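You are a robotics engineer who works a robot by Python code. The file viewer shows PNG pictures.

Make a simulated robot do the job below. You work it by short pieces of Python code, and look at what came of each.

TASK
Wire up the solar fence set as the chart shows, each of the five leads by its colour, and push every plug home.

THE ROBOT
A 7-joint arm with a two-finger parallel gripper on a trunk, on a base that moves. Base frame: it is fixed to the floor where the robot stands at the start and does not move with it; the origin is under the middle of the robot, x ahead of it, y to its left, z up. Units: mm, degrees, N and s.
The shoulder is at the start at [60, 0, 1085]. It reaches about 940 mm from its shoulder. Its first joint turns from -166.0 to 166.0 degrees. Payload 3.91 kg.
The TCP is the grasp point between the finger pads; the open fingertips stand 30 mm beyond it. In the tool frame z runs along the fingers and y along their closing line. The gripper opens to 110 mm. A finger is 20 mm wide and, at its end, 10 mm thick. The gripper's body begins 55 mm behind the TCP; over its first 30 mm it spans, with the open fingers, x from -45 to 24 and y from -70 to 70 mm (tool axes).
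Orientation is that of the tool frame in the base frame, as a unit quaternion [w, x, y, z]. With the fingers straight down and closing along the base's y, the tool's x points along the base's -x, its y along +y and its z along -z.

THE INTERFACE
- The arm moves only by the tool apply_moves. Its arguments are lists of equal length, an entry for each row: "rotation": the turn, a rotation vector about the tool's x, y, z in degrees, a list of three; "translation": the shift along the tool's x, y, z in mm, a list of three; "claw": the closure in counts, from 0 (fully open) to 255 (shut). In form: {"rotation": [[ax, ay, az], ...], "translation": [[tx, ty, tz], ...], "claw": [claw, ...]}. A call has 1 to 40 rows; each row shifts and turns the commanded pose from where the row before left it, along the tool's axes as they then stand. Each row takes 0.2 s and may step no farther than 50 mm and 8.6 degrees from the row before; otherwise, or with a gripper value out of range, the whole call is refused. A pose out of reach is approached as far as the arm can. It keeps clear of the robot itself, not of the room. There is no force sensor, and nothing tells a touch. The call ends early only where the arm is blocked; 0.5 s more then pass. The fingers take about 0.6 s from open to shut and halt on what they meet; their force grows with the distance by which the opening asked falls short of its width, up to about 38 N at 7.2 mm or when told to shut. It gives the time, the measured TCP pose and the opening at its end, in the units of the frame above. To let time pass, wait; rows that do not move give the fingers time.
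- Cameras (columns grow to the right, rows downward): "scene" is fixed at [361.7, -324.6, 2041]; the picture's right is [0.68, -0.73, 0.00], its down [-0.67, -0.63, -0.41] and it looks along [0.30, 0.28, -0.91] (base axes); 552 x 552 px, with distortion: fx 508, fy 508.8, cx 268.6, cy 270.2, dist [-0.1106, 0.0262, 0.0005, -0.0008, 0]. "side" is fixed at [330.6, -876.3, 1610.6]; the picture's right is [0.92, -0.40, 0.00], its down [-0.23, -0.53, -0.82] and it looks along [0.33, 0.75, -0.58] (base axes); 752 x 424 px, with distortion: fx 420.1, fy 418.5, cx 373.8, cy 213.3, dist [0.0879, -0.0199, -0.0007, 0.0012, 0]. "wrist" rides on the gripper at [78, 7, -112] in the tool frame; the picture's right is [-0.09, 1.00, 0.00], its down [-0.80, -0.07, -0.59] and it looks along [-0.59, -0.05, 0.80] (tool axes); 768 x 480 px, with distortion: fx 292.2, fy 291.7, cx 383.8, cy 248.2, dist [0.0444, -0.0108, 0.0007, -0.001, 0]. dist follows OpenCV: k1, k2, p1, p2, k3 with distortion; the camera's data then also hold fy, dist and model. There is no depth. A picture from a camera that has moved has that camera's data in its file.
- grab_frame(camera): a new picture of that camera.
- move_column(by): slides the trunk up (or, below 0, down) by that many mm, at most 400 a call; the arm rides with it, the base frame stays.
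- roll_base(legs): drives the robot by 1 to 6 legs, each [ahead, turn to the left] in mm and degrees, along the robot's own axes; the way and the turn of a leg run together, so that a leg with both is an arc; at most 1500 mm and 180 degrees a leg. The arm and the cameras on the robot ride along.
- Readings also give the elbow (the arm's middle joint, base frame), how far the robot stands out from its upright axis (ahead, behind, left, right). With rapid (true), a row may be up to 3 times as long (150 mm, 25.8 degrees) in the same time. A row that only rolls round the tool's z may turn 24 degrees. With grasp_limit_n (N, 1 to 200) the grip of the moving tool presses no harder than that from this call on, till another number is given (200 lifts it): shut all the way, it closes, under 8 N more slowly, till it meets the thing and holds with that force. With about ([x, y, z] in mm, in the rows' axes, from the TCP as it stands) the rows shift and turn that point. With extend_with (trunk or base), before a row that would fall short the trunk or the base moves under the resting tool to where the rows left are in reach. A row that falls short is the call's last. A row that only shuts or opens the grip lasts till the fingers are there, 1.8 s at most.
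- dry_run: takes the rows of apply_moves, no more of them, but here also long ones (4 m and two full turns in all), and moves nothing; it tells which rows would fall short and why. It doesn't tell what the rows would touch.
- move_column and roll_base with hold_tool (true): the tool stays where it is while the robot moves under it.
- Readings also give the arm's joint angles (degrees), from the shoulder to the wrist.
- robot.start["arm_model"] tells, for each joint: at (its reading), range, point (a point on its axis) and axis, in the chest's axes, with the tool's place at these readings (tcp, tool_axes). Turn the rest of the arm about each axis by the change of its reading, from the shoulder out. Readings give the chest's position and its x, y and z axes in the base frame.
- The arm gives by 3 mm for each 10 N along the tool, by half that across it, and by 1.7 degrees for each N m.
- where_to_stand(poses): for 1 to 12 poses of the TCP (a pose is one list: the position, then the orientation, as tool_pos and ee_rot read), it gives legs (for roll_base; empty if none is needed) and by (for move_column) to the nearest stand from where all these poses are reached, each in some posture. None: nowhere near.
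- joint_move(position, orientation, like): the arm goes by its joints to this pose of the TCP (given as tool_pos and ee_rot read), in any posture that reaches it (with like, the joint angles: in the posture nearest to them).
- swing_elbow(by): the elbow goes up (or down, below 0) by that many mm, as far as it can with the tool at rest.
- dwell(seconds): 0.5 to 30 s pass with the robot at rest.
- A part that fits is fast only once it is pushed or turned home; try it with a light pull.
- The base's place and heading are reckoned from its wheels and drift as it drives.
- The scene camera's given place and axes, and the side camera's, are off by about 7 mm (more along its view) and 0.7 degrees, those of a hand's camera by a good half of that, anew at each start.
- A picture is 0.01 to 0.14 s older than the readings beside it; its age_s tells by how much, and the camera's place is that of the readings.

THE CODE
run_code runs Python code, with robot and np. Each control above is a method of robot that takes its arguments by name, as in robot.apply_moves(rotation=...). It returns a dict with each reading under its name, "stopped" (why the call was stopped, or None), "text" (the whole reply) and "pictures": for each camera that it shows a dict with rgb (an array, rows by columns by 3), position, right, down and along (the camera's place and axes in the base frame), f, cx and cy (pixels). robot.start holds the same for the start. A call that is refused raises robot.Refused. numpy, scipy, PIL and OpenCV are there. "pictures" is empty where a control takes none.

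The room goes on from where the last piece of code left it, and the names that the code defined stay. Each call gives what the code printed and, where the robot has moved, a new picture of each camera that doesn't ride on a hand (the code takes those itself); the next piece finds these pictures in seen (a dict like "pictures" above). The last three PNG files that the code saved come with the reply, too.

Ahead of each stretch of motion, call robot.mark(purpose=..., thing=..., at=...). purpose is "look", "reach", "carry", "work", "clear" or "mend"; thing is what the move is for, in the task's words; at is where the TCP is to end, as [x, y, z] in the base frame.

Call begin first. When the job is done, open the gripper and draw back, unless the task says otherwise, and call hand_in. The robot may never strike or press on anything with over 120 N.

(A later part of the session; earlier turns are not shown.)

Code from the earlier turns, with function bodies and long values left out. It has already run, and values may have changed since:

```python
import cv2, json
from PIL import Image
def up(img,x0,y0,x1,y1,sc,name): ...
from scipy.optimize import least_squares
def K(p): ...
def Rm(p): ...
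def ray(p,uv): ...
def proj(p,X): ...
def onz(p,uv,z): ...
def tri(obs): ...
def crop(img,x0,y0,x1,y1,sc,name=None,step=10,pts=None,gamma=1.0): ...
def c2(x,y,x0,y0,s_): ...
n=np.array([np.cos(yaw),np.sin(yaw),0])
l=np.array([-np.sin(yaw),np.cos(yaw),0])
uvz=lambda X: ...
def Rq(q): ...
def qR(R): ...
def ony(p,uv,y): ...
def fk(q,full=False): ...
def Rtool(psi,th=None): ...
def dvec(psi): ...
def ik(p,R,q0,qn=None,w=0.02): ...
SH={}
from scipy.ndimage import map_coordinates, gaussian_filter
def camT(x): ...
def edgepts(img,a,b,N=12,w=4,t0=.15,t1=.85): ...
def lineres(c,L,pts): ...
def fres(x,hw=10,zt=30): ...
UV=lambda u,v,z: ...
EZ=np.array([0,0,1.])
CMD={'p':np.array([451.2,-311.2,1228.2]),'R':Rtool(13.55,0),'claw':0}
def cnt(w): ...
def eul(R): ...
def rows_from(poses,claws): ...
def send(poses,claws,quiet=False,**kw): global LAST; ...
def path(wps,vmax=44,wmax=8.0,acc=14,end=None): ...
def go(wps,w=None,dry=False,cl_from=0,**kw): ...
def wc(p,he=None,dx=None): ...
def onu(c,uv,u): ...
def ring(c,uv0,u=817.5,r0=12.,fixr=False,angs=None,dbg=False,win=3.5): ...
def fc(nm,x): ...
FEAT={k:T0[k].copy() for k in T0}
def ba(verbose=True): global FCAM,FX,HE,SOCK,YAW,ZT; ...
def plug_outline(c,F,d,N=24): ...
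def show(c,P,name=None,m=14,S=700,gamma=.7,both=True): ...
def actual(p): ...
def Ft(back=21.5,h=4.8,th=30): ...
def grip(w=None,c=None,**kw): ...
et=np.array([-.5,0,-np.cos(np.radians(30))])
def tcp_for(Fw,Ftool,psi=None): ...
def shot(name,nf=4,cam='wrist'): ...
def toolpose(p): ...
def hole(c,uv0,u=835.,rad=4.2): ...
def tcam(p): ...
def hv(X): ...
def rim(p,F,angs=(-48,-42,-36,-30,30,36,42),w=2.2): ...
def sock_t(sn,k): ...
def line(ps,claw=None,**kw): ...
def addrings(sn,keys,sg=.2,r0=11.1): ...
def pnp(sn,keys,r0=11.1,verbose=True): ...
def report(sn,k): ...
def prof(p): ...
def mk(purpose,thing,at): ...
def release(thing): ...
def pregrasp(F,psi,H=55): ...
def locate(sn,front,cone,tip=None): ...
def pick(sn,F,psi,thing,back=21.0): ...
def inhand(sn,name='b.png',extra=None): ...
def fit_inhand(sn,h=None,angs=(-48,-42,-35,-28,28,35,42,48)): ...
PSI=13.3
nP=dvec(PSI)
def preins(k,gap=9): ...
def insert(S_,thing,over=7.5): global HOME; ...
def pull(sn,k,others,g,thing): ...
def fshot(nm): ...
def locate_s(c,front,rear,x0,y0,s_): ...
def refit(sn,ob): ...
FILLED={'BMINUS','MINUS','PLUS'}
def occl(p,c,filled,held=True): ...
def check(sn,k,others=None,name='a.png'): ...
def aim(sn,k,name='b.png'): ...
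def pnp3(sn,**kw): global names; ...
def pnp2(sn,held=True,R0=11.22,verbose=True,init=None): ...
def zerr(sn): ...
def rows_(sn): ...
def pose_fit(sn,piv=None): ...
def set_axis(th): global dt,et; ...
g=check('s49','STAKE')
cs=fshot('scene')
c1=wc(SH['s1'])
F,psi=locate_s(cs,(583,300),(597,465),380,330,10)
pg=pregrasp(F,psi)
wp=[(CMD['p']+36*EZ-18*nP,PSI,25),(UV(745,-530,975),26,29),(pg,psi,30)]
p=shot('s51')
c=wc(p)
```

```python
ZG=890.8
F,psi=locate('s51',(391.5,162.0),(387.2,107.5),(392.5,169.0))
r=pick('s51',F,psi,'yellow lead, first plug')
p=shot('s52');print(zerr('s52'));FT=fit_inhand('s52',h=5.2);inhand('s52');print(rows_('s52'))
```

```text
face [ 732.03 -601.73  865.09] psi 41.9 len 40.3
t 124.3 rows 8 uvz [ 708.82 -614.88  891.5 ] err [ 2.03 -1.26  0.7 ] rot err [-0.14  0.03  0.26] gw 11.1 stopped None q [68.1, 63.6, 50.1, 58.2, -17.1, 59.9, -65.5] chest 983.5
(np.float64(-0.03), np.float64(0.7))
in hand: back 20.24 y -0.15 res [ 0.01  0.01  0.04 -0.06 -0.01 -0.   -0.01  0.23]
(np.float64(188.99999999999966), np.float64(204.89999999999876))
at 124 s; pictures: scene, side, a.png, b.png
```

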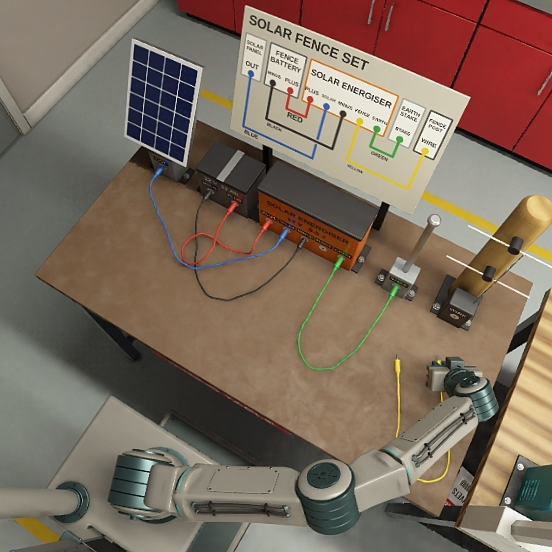

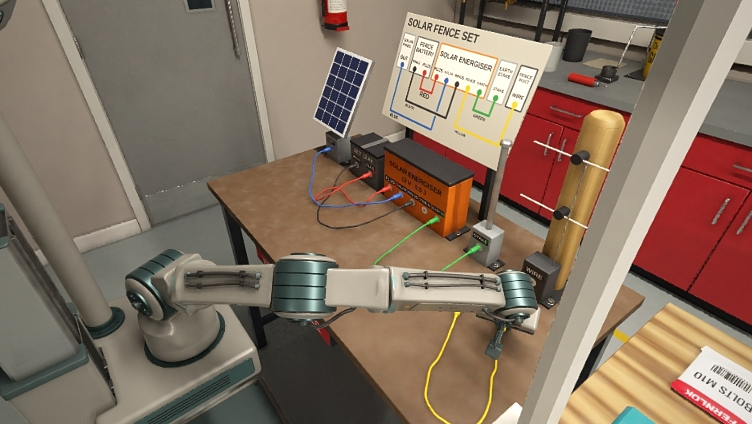

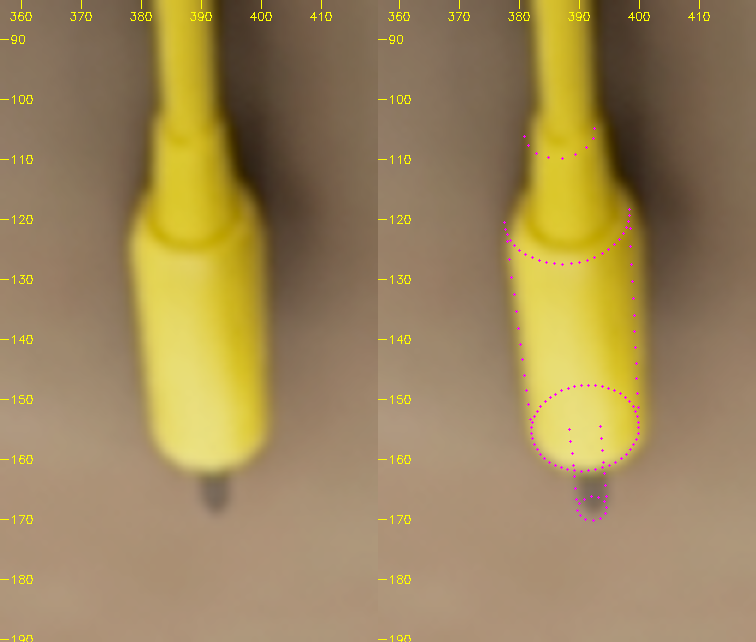

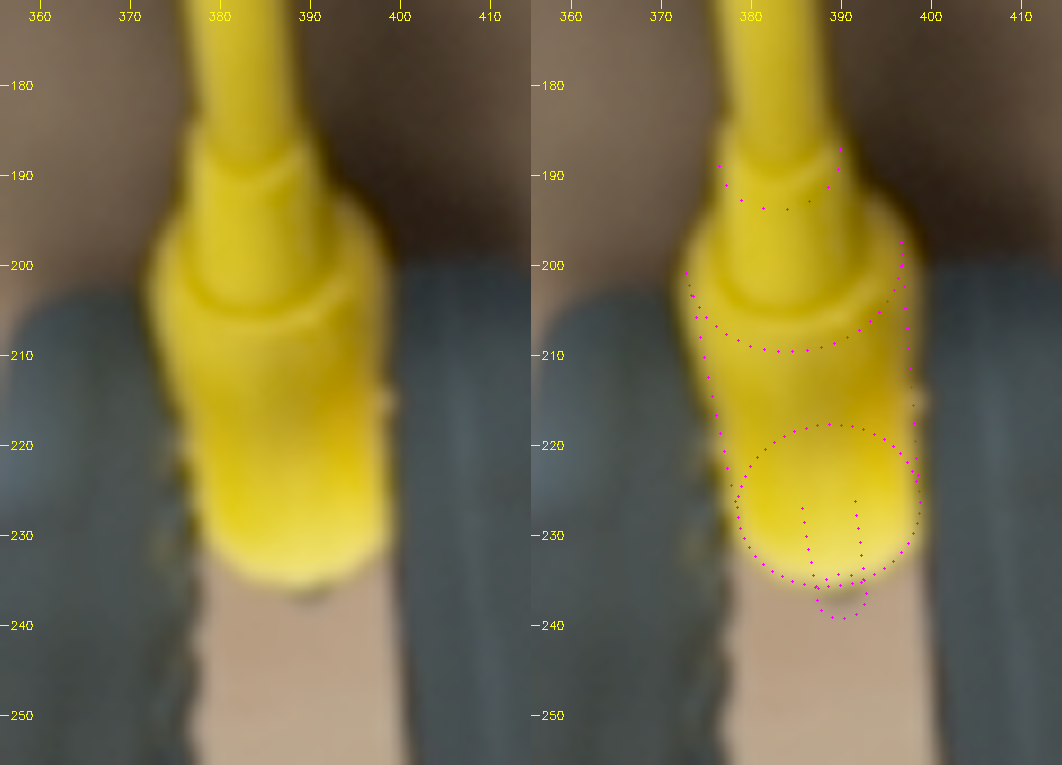

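```python
tgt=CMD['p']-1.4*EZ
mk('reach','yellow lead, first plug',tgt)
r=send([(CMD['p'],CMD['R']),(tgt,CMD['R']),(tgt,CMD['R']),(tgt,CMD['R'])],[cnt(17),cnt(17),cnt(17),255])
p=shot('s53');print(zerr('s53'));FT=fit_inhand('s53',h=5.3);inhand('s53');print(rows_('s53'))
```

```text
t 125.7 rows 4 uvz [ 708.87 -615.09  891.5 ] err [ 2.08 -1.48  2.1 ] rot err [ 0.04 -0.28  0.15] gw 11.7 stopped None q [68.2, 63.6, 50.1, 58.3, -17.1, 59.8, -65.6] chest 983.5
(np.float64(1.57), np.float64(2.1))
in hand: back 19.87 y 0.09 res [-0.01 -0.04 -0.02 -0.05 -0.15 -0.02  0.09  0.2 ]
(np.float64(194.29999999999936), np.float64(205.59999999999872))
at 126 s; pictures: scene, side, b.png
```

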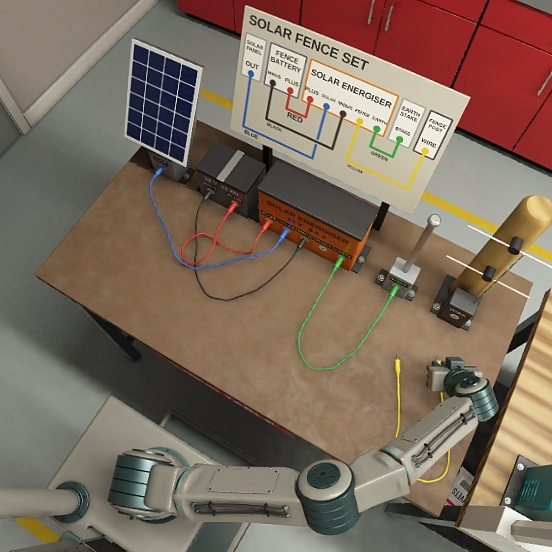

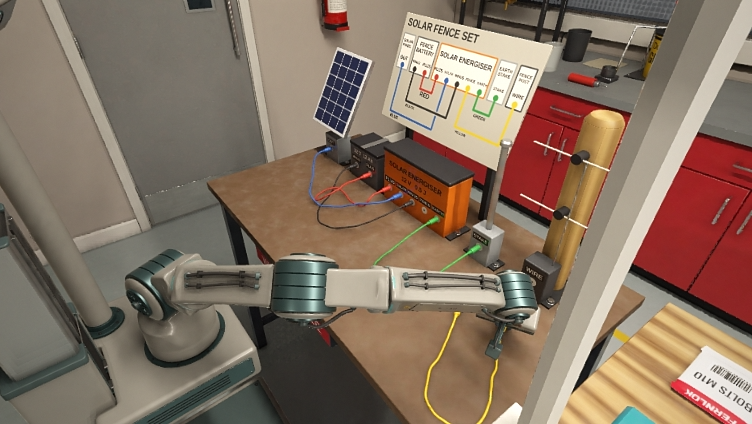

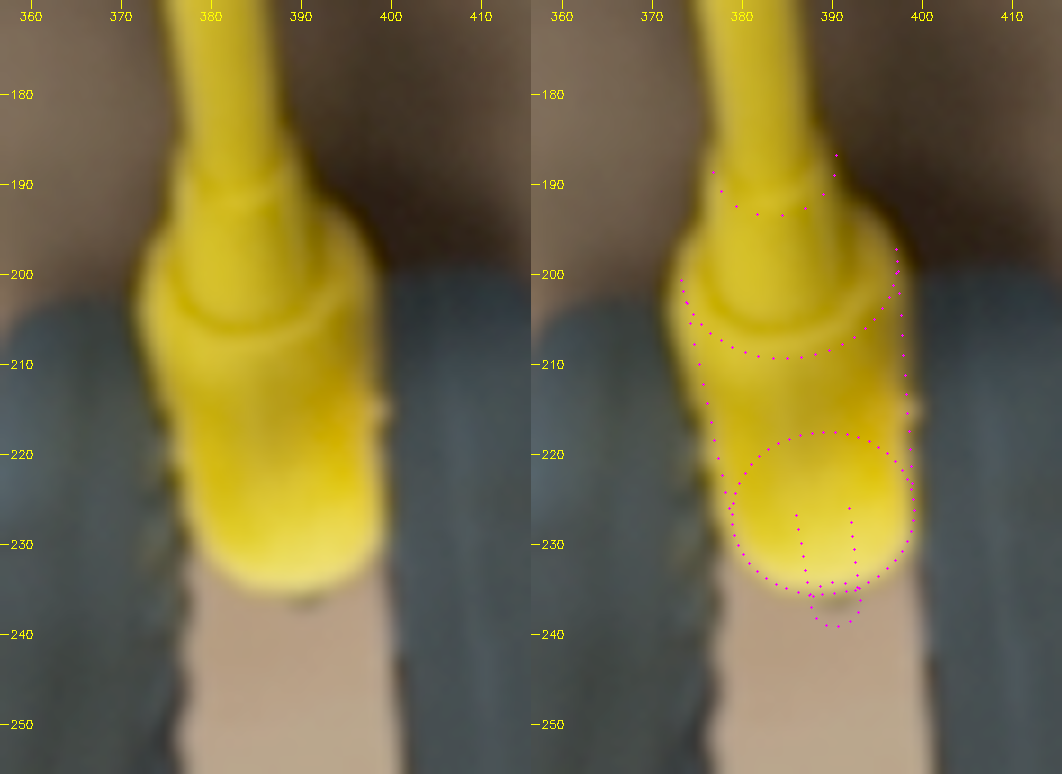

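```python
crop(SH['s53']['rgb'],0,0,768,330,2,'a.png',step=50,gamma=.8)
Image.fromarray(np.vstack([crop(SH[k]['rgb'],330,170,450,240,9,gamma=.5) for k in('s52','s53')])).save('b.png')
pnp2('s51',held=False,init=np.zeros(3));t,R=actual(SH['s51']);print('s51',uvz(t),uvz(t-SH['s51']['cmd']),eul(R))
Image.fromarray(np.hstack([crop(SH['s45']['rgb'],0,70,50,120,12),crop(SH['s47']['rgb'],0,70,50,120,12)])).save('c.png')
```

```text
{'MINUS': 20, 'SOLAR': 10, 'WIRE': 35, 'EARTH': 11, 'FENCE': 33, 'STAKE': 15, 'PLUS': 8, 'BPLUS': 10} med res 0.055 dx [ 1.04 -1.5  -0.22 -0.04 -0.04 -0.04 -0.  ]
s51 [ 708.94 -620.74  945.73] [ 1.85 -2.8  -0.54] (np.float64(41.790030198905434), np.float64(30.220996647343316), np.float64(-0.010972950507375921))
at 126 s; pictures: a.png, b.png, c.png
```

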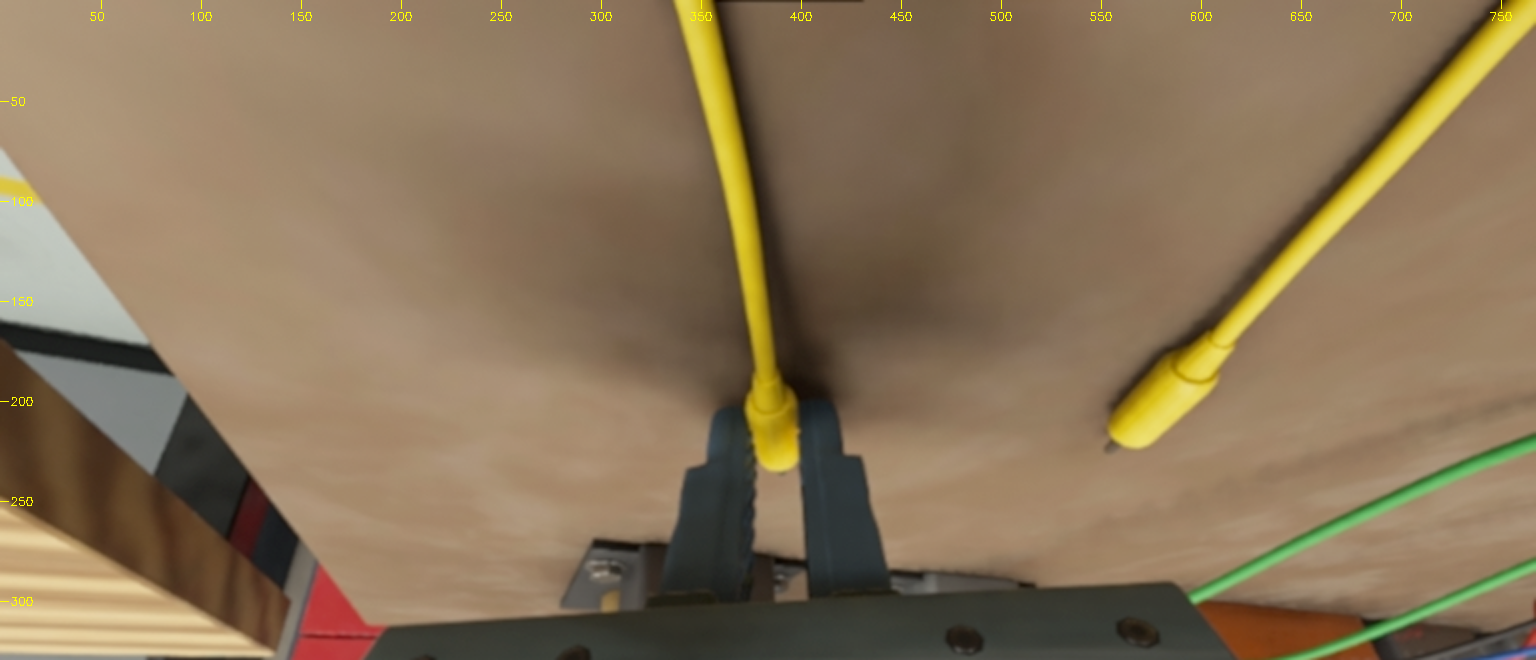

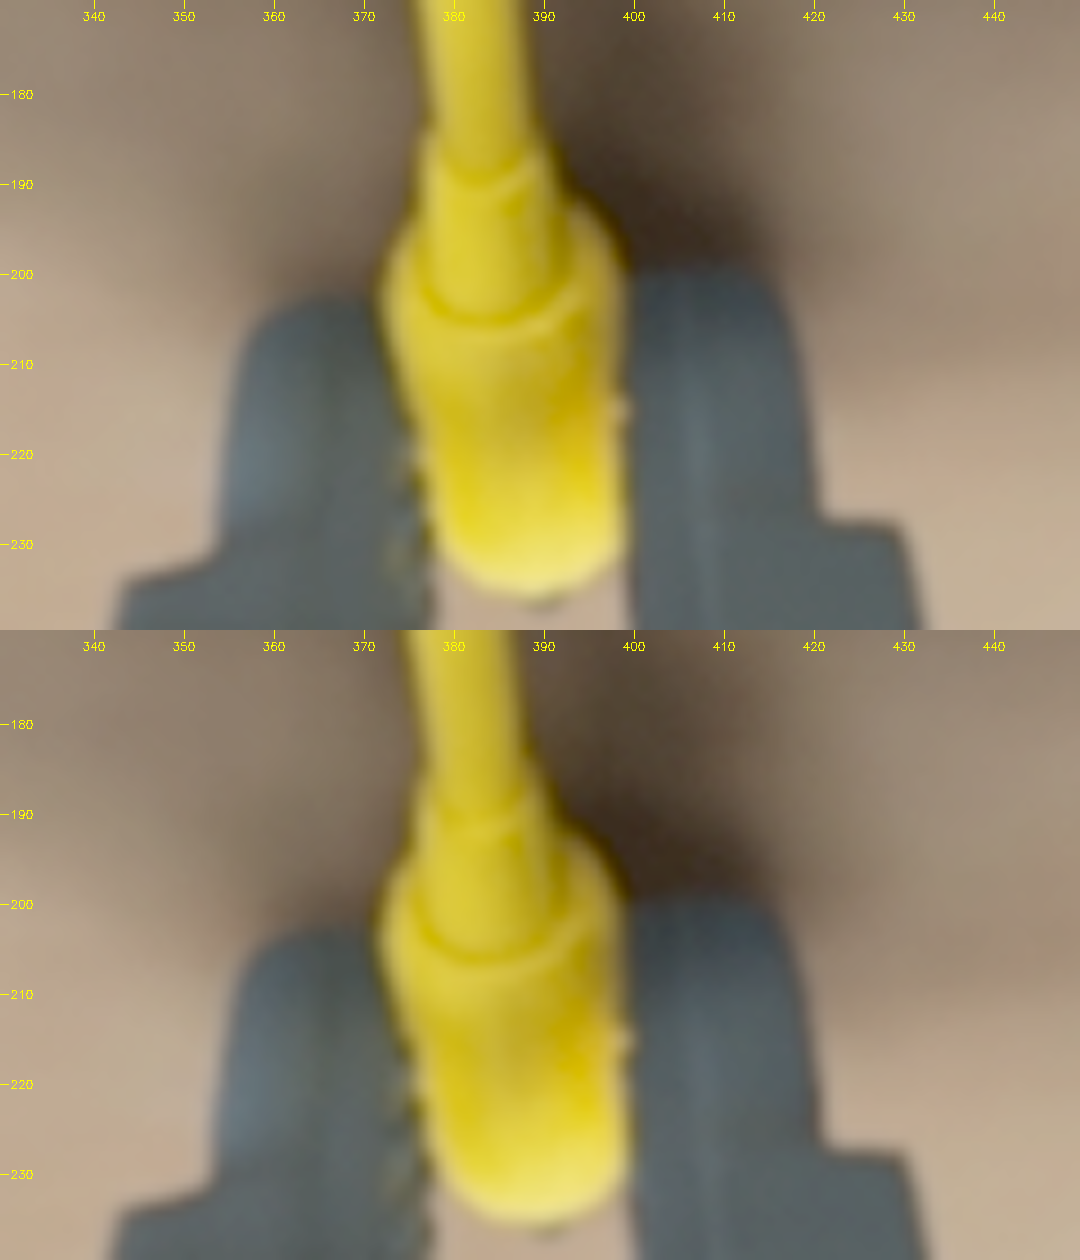

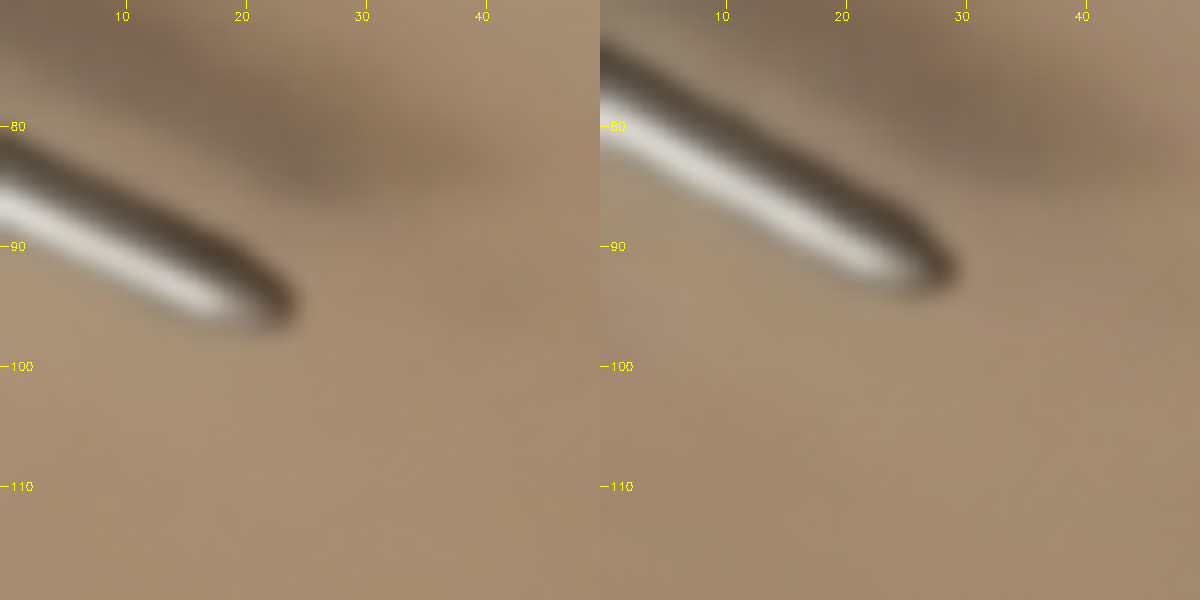

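```python
c51=wc(SH['s51'])
X,e=tri([(c51,(392.4,167.3)),(wc(SH['s45']),(21.5,94.2)),(wc(SH['s47']),(26.5,91.2))]);print('yellow B tip centre',uvz(X),e)
ZTAB=X[2]-6
def feats_align(sn,pairs,edge):
    p=SH[sn]
    P3=np.array([onz(c51,a,z) for a,b,z in pairs]);U=np.array([b for a,b,z in pairs])
    e0=onz(c51,edgepts(SH['s51']['rgb'],(96,10),(135,112),10),ZTAB);L=[e0[0],e0[-1]]
    f=lambda x:np.r_[((proj(wc(p,None,x),P3)-U)/.4).ravel(),lineres(wc(p,None,x),L,edge)/1.,x[:3]/4,x[3:]/.12]
    o=least_squares(f,np.zeros(6));return o
def photo(sn,ref='s51',ztab=None):
    ztab=ZTAB if ztab is None else ztab
    p=SH[sn];q=SH[ref];cq=wc(q)
    def prep(p):
        a=p['rgb'].astype(float);hsv=cv2.cvtColor(p['rgb'],cv2.COLOR_RGB2HSV)
        m=((hsv[...,0]>=9)&(hsv[...,0]<=18)&(hsv[...,1]<135)&(hsv[...,1]>50)&(hsv[...,2]>85)).astype(np.uint8)
        m=cv2.erode(m,np.ones((13,13),np.uint8));return np.log(a.mean(2)+1),m
    ga,ma=prep(p);gb,mb=prep(q)
    uu,vv=np.meshgrid(np.arange(600,825,.7),np.arange(-740,-470,.7));G=uu[...,None]*n+vv[...,None]*l+ztab*EZ;G=G.reshape(-1,3)
    def warp(c,g,m):
        uv=proj(c,G);ok=((G-c['position'])@c['along']>30)&(abs((G-c['position'])@c['right'])<1.4*((G-c['position'])@c['along']))
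        return map_coordinates(g,[uv[:,1],uv[:,0]],order=1).reshape(uu.shape),(map_coordinates(m,[uv[:,1],uv[:,0]],order=0)*ok).reshape(uu.shape).astype(float)
    def hp(w,m): return gaussian_filter(w*m,2)/(gaussian_filter(m,2)+1e-6)-gaussian_filter(w*m,7)/(gaussian_filter(m,7)+1e-6)
    B,MB=warp(cq,gb,mb);x0=np.r_[UV(1,-1,.5),0,0,0];A,MA=warp(wc(p,None,x0),ga,ma);M=MA*MB;sel=cv2.erode(M,np.ones((9,9)))>0
    Bh=hp(B,M)[sel]
    def f(x):
        A,_=warp(wc(p,None,x),ga,ma);return np.r_[(hp(A,M)[sel]-Bh)[::3]/.004/6,x[3:]/.12]
    o=least_squares(f,x0,diff_step=None,x_scale=[1,1,1,.2,.2,.2],loss='cauchy',f_scale=.25,jac=lambda x:np.array([(f(x+d)-f(x-d))/(2*d.max()) for d in np.diag([.2,.2,.2,.04,.04,.04])]).T,max_nfev=25)
    A,_=warp(wc(p,None,o.x),ga,ma);print(sn,'n',sel.sum(),'corr',np.corrcoef(hp(A,M)[sel],Bh)[0,1].round(2),'dx',o.x)
    p['dx']=o.x;t,R=actual(p);low=t+R@np.array([10,0,30.]);print('tcp',uvz(t),'low corner above table',(low[2]-ztab).round(2),'tip centre in hand',hv(R.T@(X-t)),eul(R))
for k in('s52','s53'): photo(k)
```

```text
yellow B tip centre [ 744.16 -597.2   864.92] [array([-0.1,  0.2]), array([-0.4, -0.2]), array([ 0.3, -0.1])]
s52 n 57707 corr 0.79 dx [ 0.95 -1.28  0.34 -0.02 -0.05 -0.05]
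tcp [ 708.74 -615.64  891.31] low corner above table 1.43 tip centre in hand [33.49 -0.81  4.46] (np.float64(42.28594043895724), np.float64(30.197585028739095), np.float64(-0.09131161537218956))
s53 n 57315 corr 0.79 dx [ 0.89 -0.99  1.01 -0.07 -0.1  -0.14]
tcp [ 708.64 -615.77  891.32] low corner above table 1.46 tip centre in hand [33.58 -0.64  4.34] (np.float64(42.18410417488278), np.float64(30.333907003120004), np.float64(-0.18412908147196044))
at 126 s; pictures: none, as the robot has not moved
```

```python
FT=Ft(21.2,4.4)+[0,-.1,0]
print(rim(SH['s53'],FT,(-42,-35,-28,-20,20,28,35,42)))
OFFW=UV(1.5,-1.8,0)
pre=preins('WIRE')
wp=[(CMD['p']+[0,0,30]+8*n+3*l,37,30),(UV(752,-593,941),19,30),(pre,PSI,30)]
go(wp+[(pre+32*nP,PSI,30)],dry=True)
mk('carry','yellow lead to fence post WIRE',pre)
r=go(wp,end=8)
S_=aim('s54','WIRE');print(rows_('s54'))
```

```text
[0.09 0.12 0.15 0.02 0.05 0.13 0.27 0.37]
8 every row is in reach
t 128.0 rows 9 uvz [ 784.46 -587.87  938.6 ] err [ 1.61 -1.86  1.18] rot err [-0.2   0.16 -0.05] gw 11.7 stopped None q [55.0, 55.7, 37.4, 57.7, -16.6, 48.3, -29.9] chest 983.5
few edges at 4
{'STAKE': 18} med res 0.063 dx [ 0.2   0.12  0.82  0.   -0.    0.    0.  ]
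pred [389.72 241.14] hole [389.42 240.84] diff mm [-0.   -0.19 -0.23]
socket-plug [23.18 -0.79 -0.88] actual-cmd [ 1.37 -0.84  0.95] eul [13.24 29.92 -0.23]
rim [0.16 0.17 0.19 0.06 0.04 0.15 0.29 0.36]
(np.float64(191.09999999999954), np.float64(209.89999999999847))
at 128 s; pictures: scene, side, b.png, c.png
```

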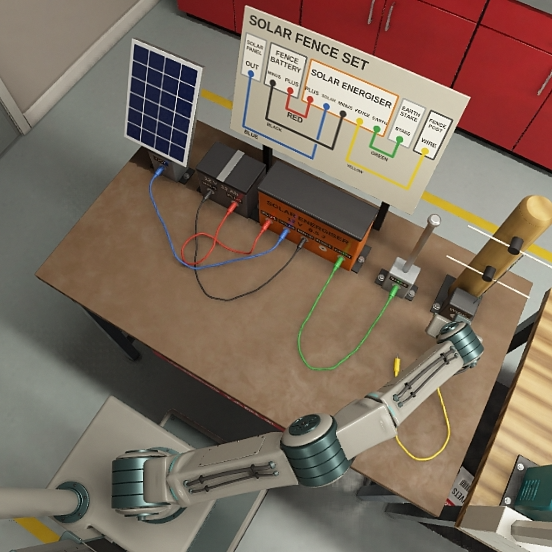

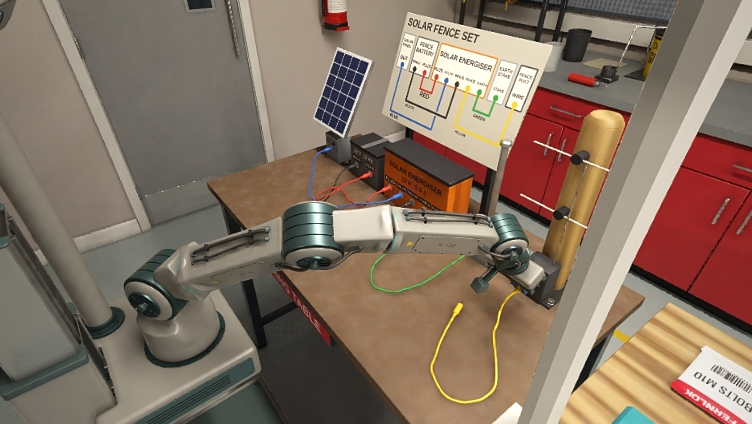

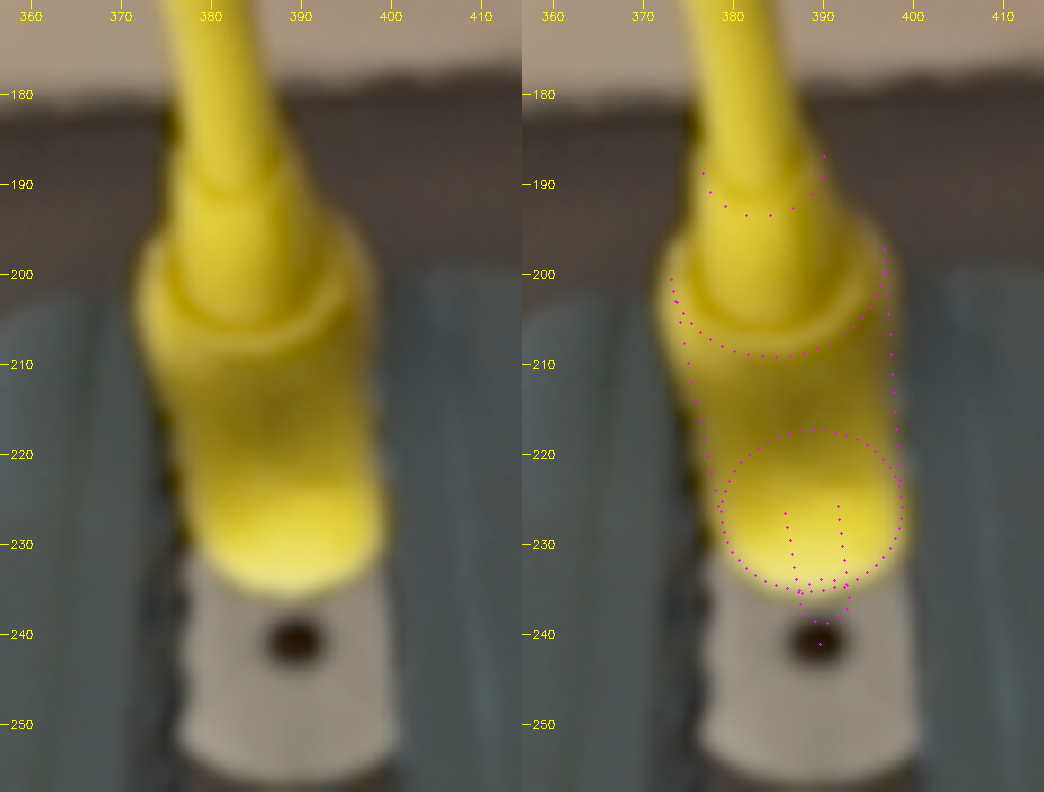

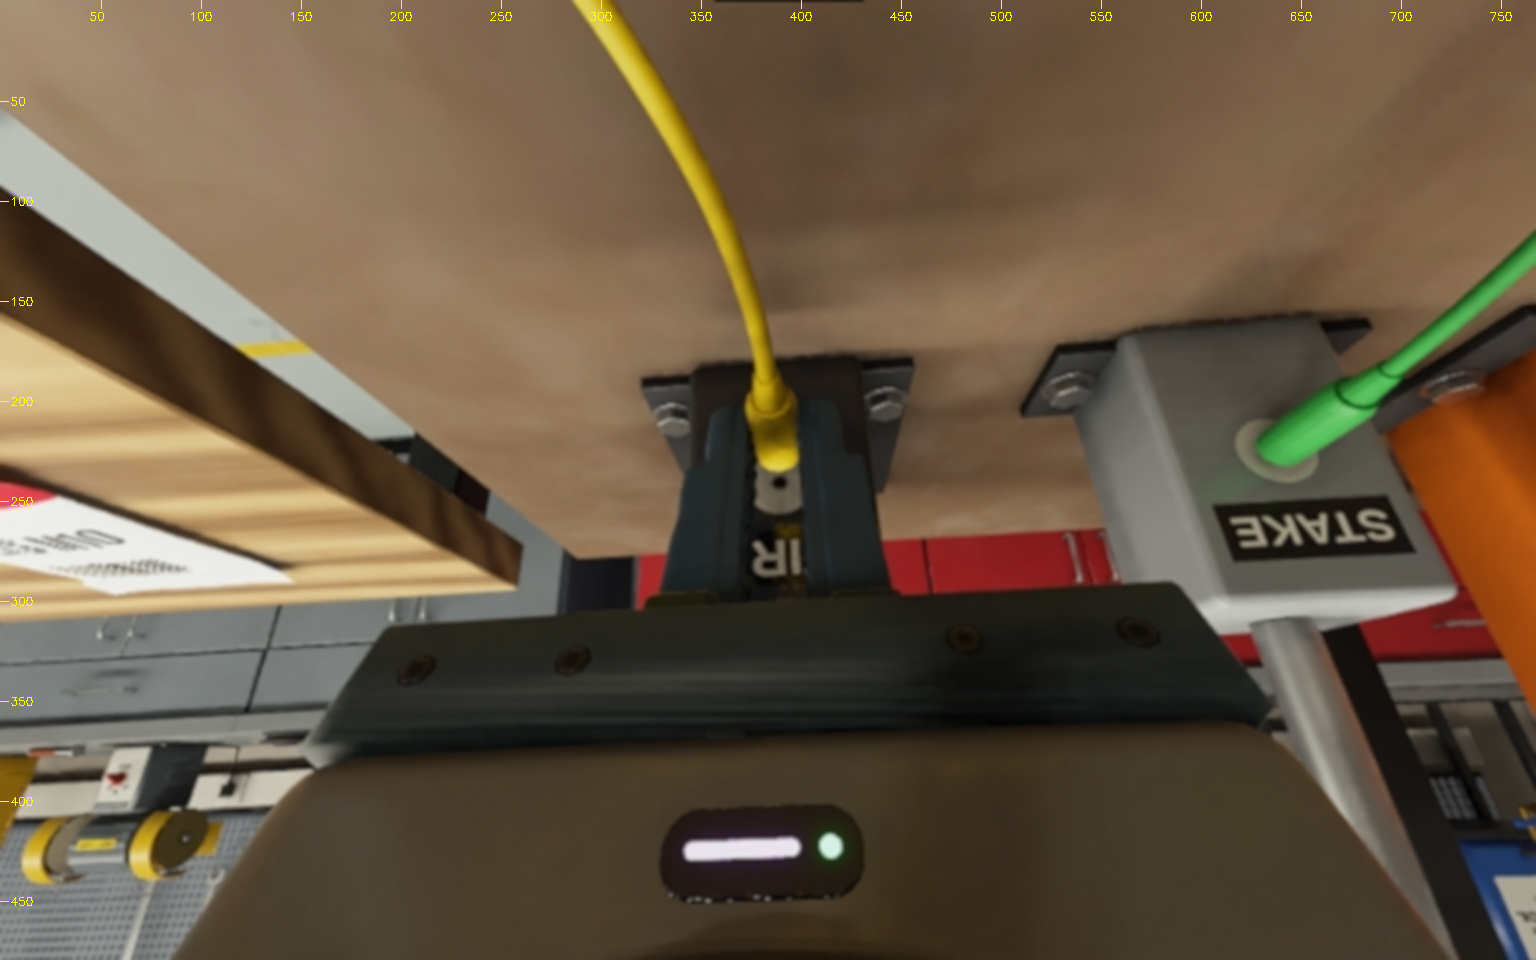

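```python
_occl=occl
def occl(p,c,filled,held=True):
    f=[k for k in filled if abs((FEAT[k]-42*n-c['position'])@c['right'])<2.0*((FEAT[k]-42*n-c['position'])@c['along'])]
    return _occl(p,c,f,held)
pnp2('s54');S_=report('s54','WIRE');c=wc(SH['s54'])
h=hole(c,proj(c,FEAT['WIRE']),u=FEAT['WIRE']@n);print(uvz(h[1]-FEAT['WIRE']))
o=ring(c,proj(c,FEAT['STAKE']),u=FEAT['STAKE']@n,r0=11.2,fixr=True,win=1.9,angs=np.arange(30,290,6));print(o)
refit('s54',[('STAKE',o[0],0),('WIRE',h[0],0)]);S2=report('s54','WIRE')
S_=(S_+S2)/2;FT=FT+.15*et
assert np.linalg.norm(S_-S2)<.6
r=insert(S_,'yellow plug in fence post WIRE')
g=check('s55','WIRE',name='b.png')
```

```text
{'STAKE': 42, 'WIRE': 10} med res 0.042 dx [ 0.49  0.45  0.72 -0.04 -0.01  0.02 -0.06]
socket-plug [22.83 -1.04 -0.77] actual-cmd [ 1.72 -0.59  0.84] eul [13.25 29.91 -0.27]
[ 0.    0.08 -0.18]
(array([637.68, 224.45]), array([ 913.84, -225.44,  910.79]), np.float64(11.168514025532952), np.float64(0.05354192945465375))
res [-0.   -0.05  0.01  0.06]
socket-plug [22.92 -0.96 -0.94] actual-cmd [ 1.63 -0.67  1.01] eul [13.26 29.92 -0.29]
t 129.9 rows 8 uvz [ 808.75 -588.69  938.1 ] err [-4.47 -1.53  1.69] rot err [-0.02  0.73 -0.01] gw 11.7 stopped None q [50.3, 60.2, 36.1, 47.6, -17.2, 53.4, -29.8] chest 985.1
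{'STAKE': 43, 'WIRE': 8} med res 0.054 dx [-2.37 -0.77  0.48 -0.02 -0.01  0.01 -0.07]
socket-plug [-1.19  0.29  0.26] actual-cmd [-4.34 -0.96  0.93] eul [13.28 29.26 -0.19]
rim [ 0.12  0.12 -0.02 -0.04 -0.04  0.08  0.19]
at 130 s; pictures: scene, side, b.png
```

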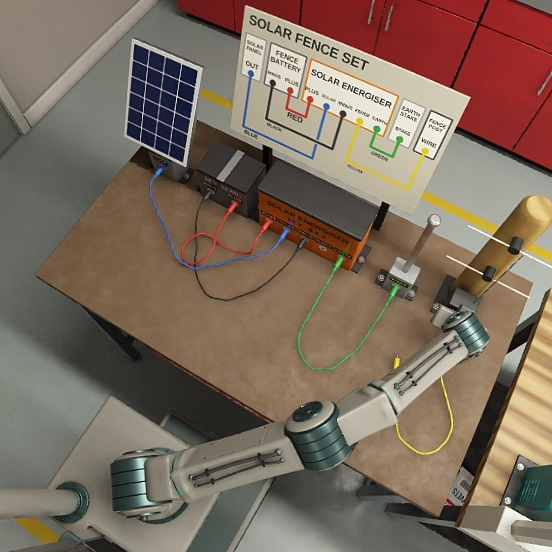

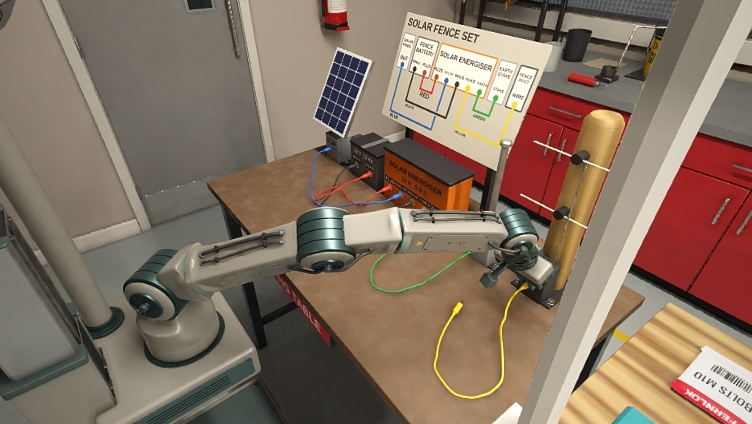

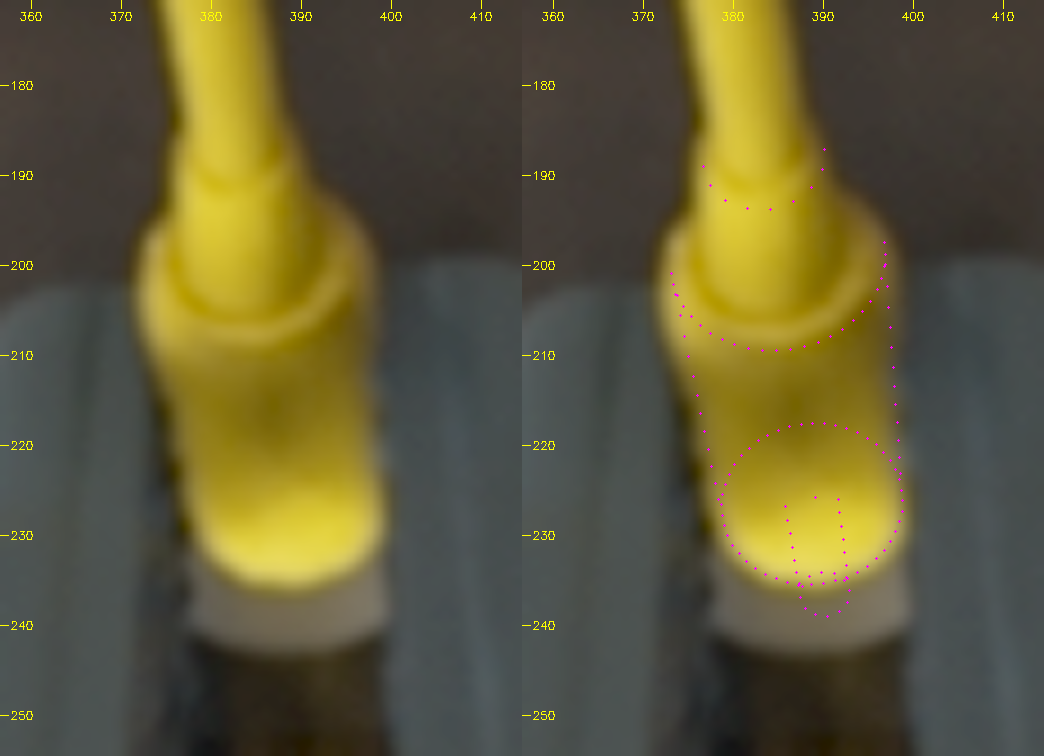

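```python
g2=pull('s56','WIRE',None,g,'yellow plug in fence post WIRE')
cd=fshot('side');crop(cd['rgb'],420,285,490,355,12,'c.png');
```

```text
t 130.6 rows 2 uvz [ 808.31 -588.38  937.7 ] err [ 3.4  -1.26  1.29] rot err [-0.51 -0.05 -0.35] gw 11.7 stopped None q [51.3, 59.0, 36.2, 50.2, -17.0, 51.1, -29.6] chest 984.6
{'STAKE': 43, 'WIRE': 7} med res 0.047 dx [ 1.59  0.35  0.08 -0.02 -0.    0.   -0.07]
socket-plug [-1.04  0.29  0.28] actual-cmd [ 3.48 -0.76  0.58] eul [13.07 30.01 -0.53]
rim [ 0.16  0.12 -0.03  0.02 -0.03  0.07  0.18]
moved out by 0.14
at 131 s; pictures: scene, side, a.png, c.png
```

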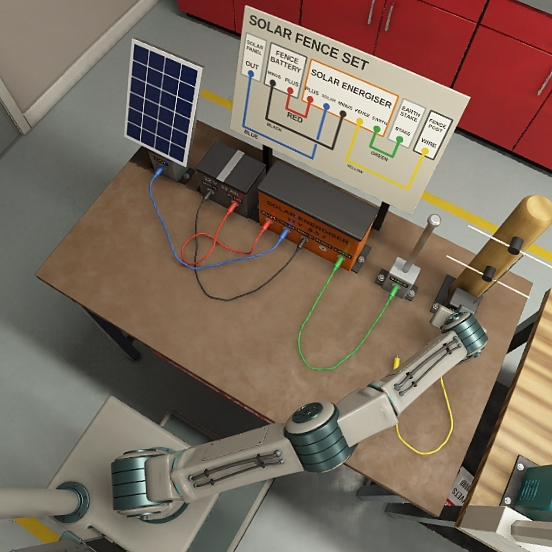

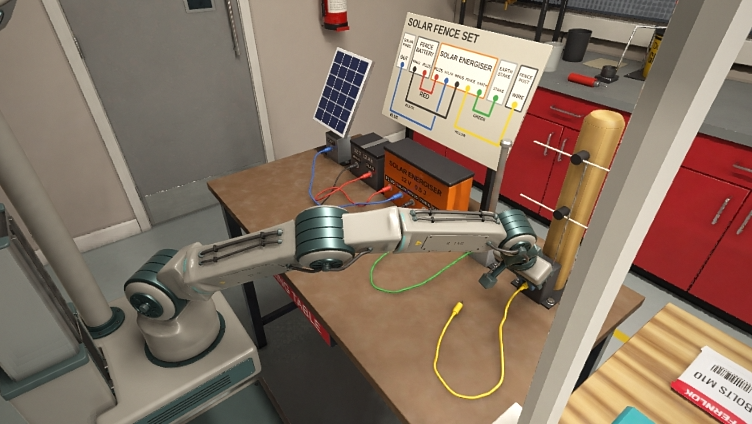

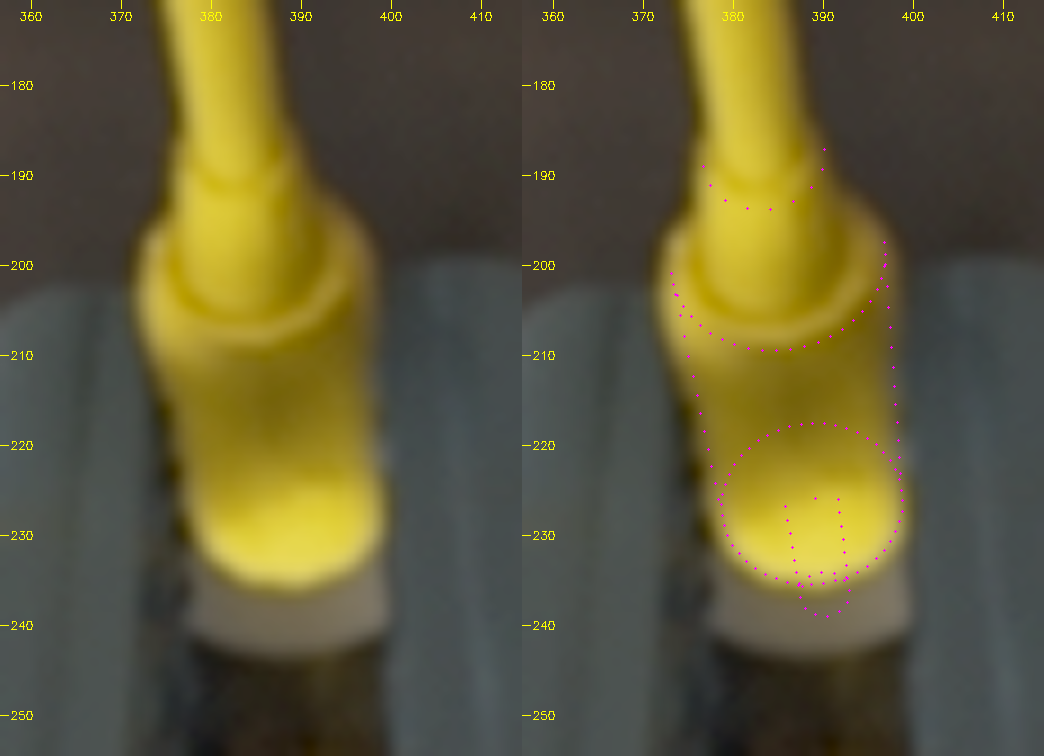

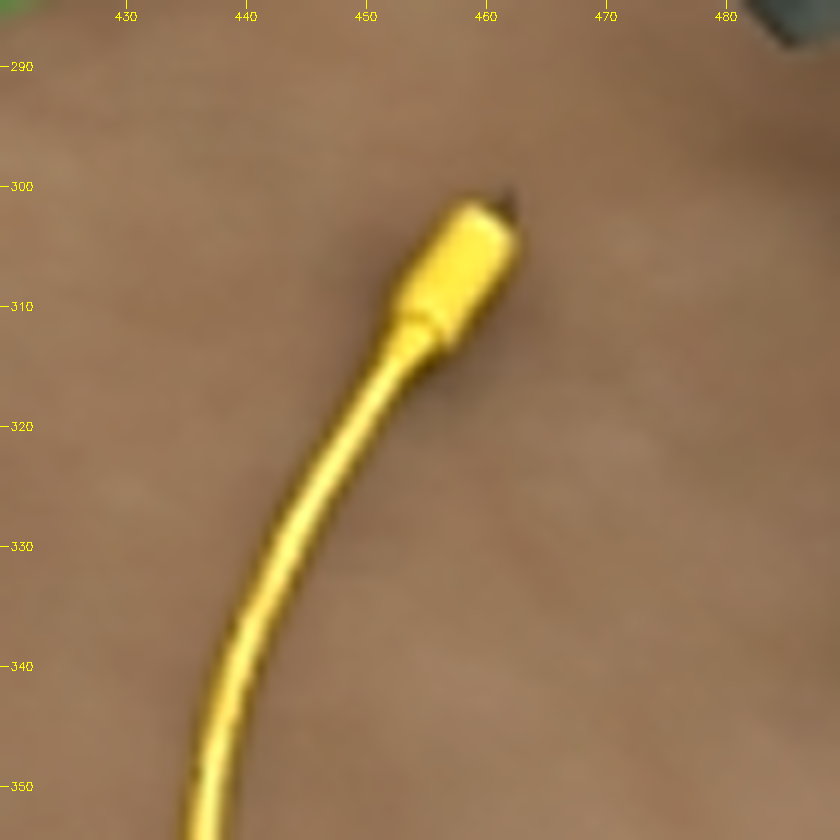

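```python
FILLED.add('WIRE')
F,psi=locate_s(cd,(486,232),(402,358),420,285,12)
pg=pregrasp(F,psi)
wp=[(CMD['p']+36*EZ-16*nP,PSI,30),(UV(725,-562,972),22,30),(pg,psi,30)]
release('yellow plug in fence post WIRE')
mk('reach','yellow lead, second plug',pg)
r=go(wp,end=9)
p=shot('s57');c=wc(p);print(zerr('s57'))
show(c,plug_outline(c,F,dvec(psi)),'b.png',m=25)
crop(p['rgb'],0,0,768,480,2,'c.png',step=50);
```

```text
[ 689.28 -513.41  865.09] 32.1 37.6
t 133.3 rows 9 uvz [ 659.27 -525.66  946.2 ] err [ 0.17 -2.13 -0.07] rot err [-0.17  0.09 -0.07] gw 31.8 stopped None q [77.4, 43.9, 52.5, 89.9, -12.3, 42.6, -50.3] chest 985.3
(np.float64(1.17), np.float64(-0.07))
at 133 s; pictures: scene, side, b.png, c.png
```

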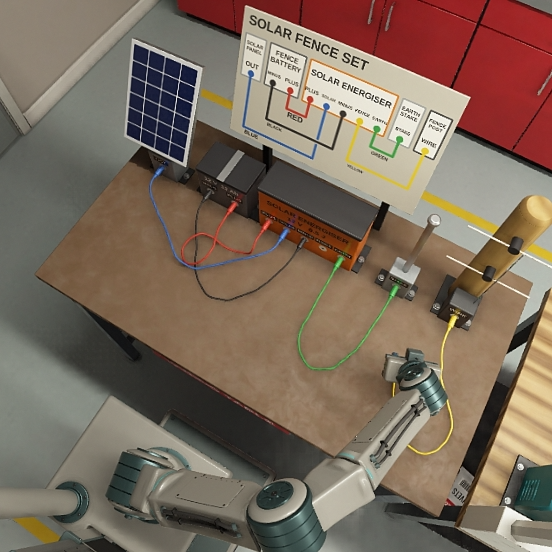

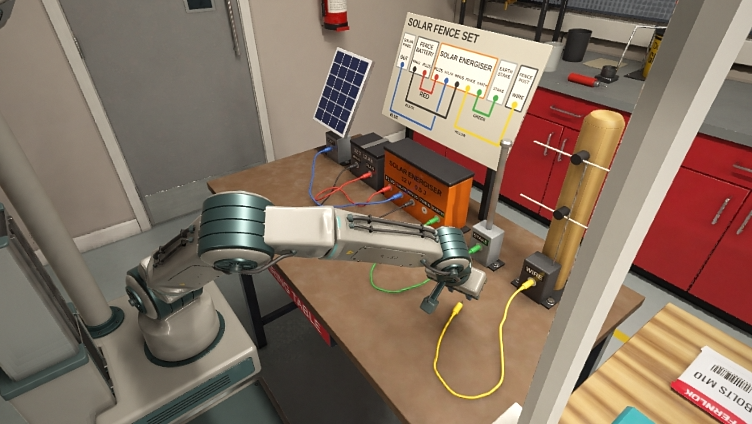

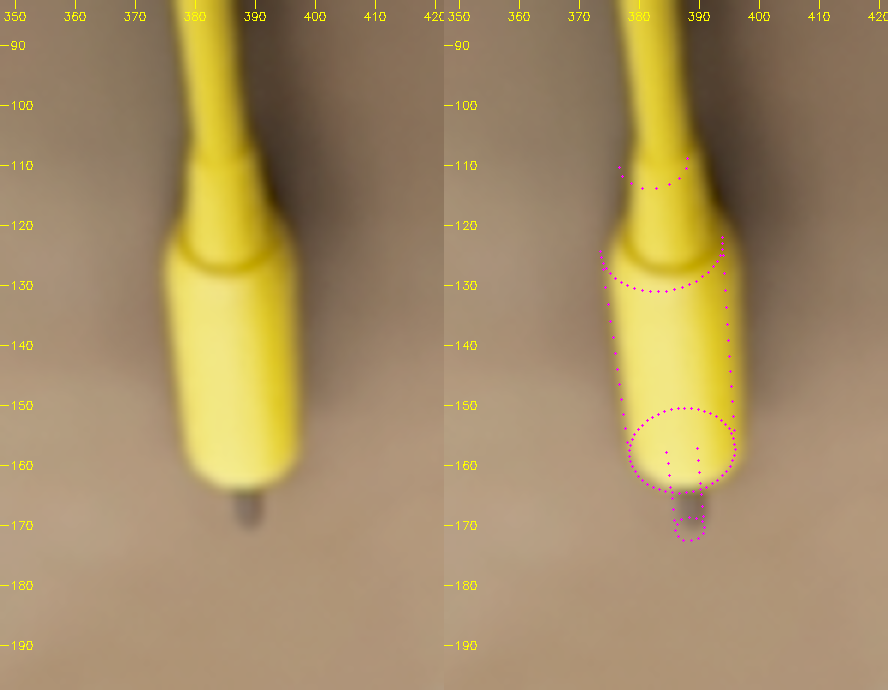

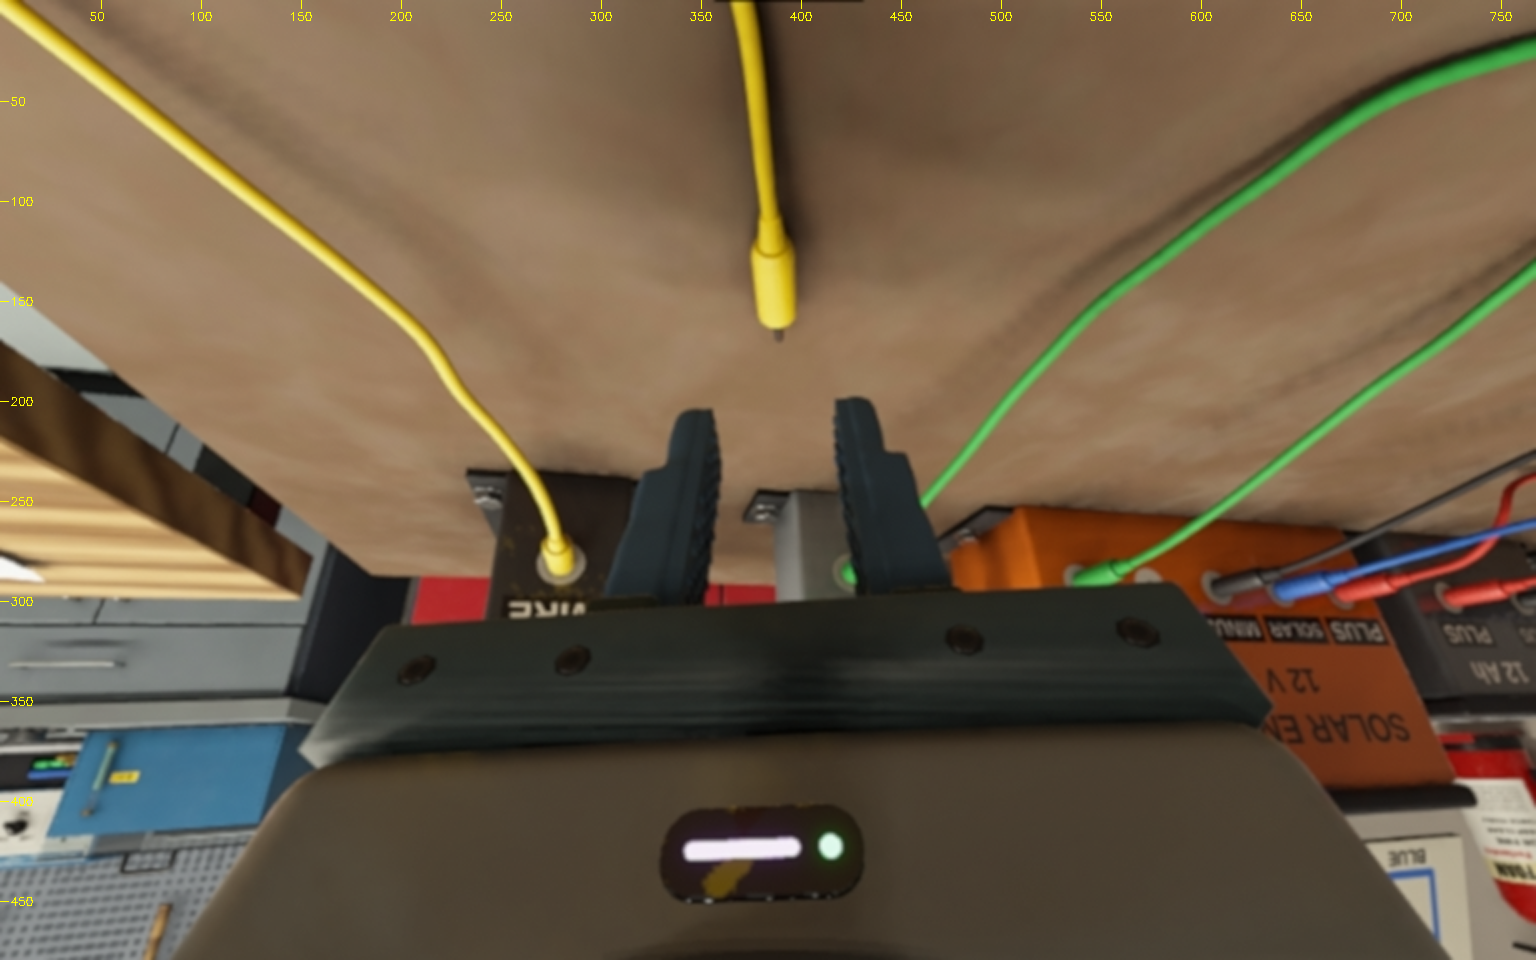

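```python
ZG=890.2
F,psi=locate('s57',(388.0,164.0),(384.5,110.0),(389.0,171.0))
r=pick('s57',F,psi,'yellow lead, second plug',back=22.0)
p=shot('s58');print(zerr('s58'));FT=fit_inhand('s58',h=4.75);inhand('s58');print(rows_('s58'))
```

```text
face [ 688.59 -513.3   865.09] psi 31.2 len 40.7
t 135.3 rows 8 uvz [ 663.5  -521.75  891.  ] err [ 2.22 -0.72  0.8 ] rot err [-0.02  0.02  0.28] gw 11.7 stopped None q [75.3, 47.7, 49.1, 92.6, -14.1, 35.8, -50.0] chest 985.4
(np.float64(0.34), np.float64(0.8))
in hand: back 21.37 y -0.12 res [ 0.07  0.01 -0.   -0.06 -0.12 -0.01  0.02  0.08]
(np.float64(190.99999999999955), np.float64(205.8999999999987))
at 135 s; pictures: scene, side, a.png, b.png
```

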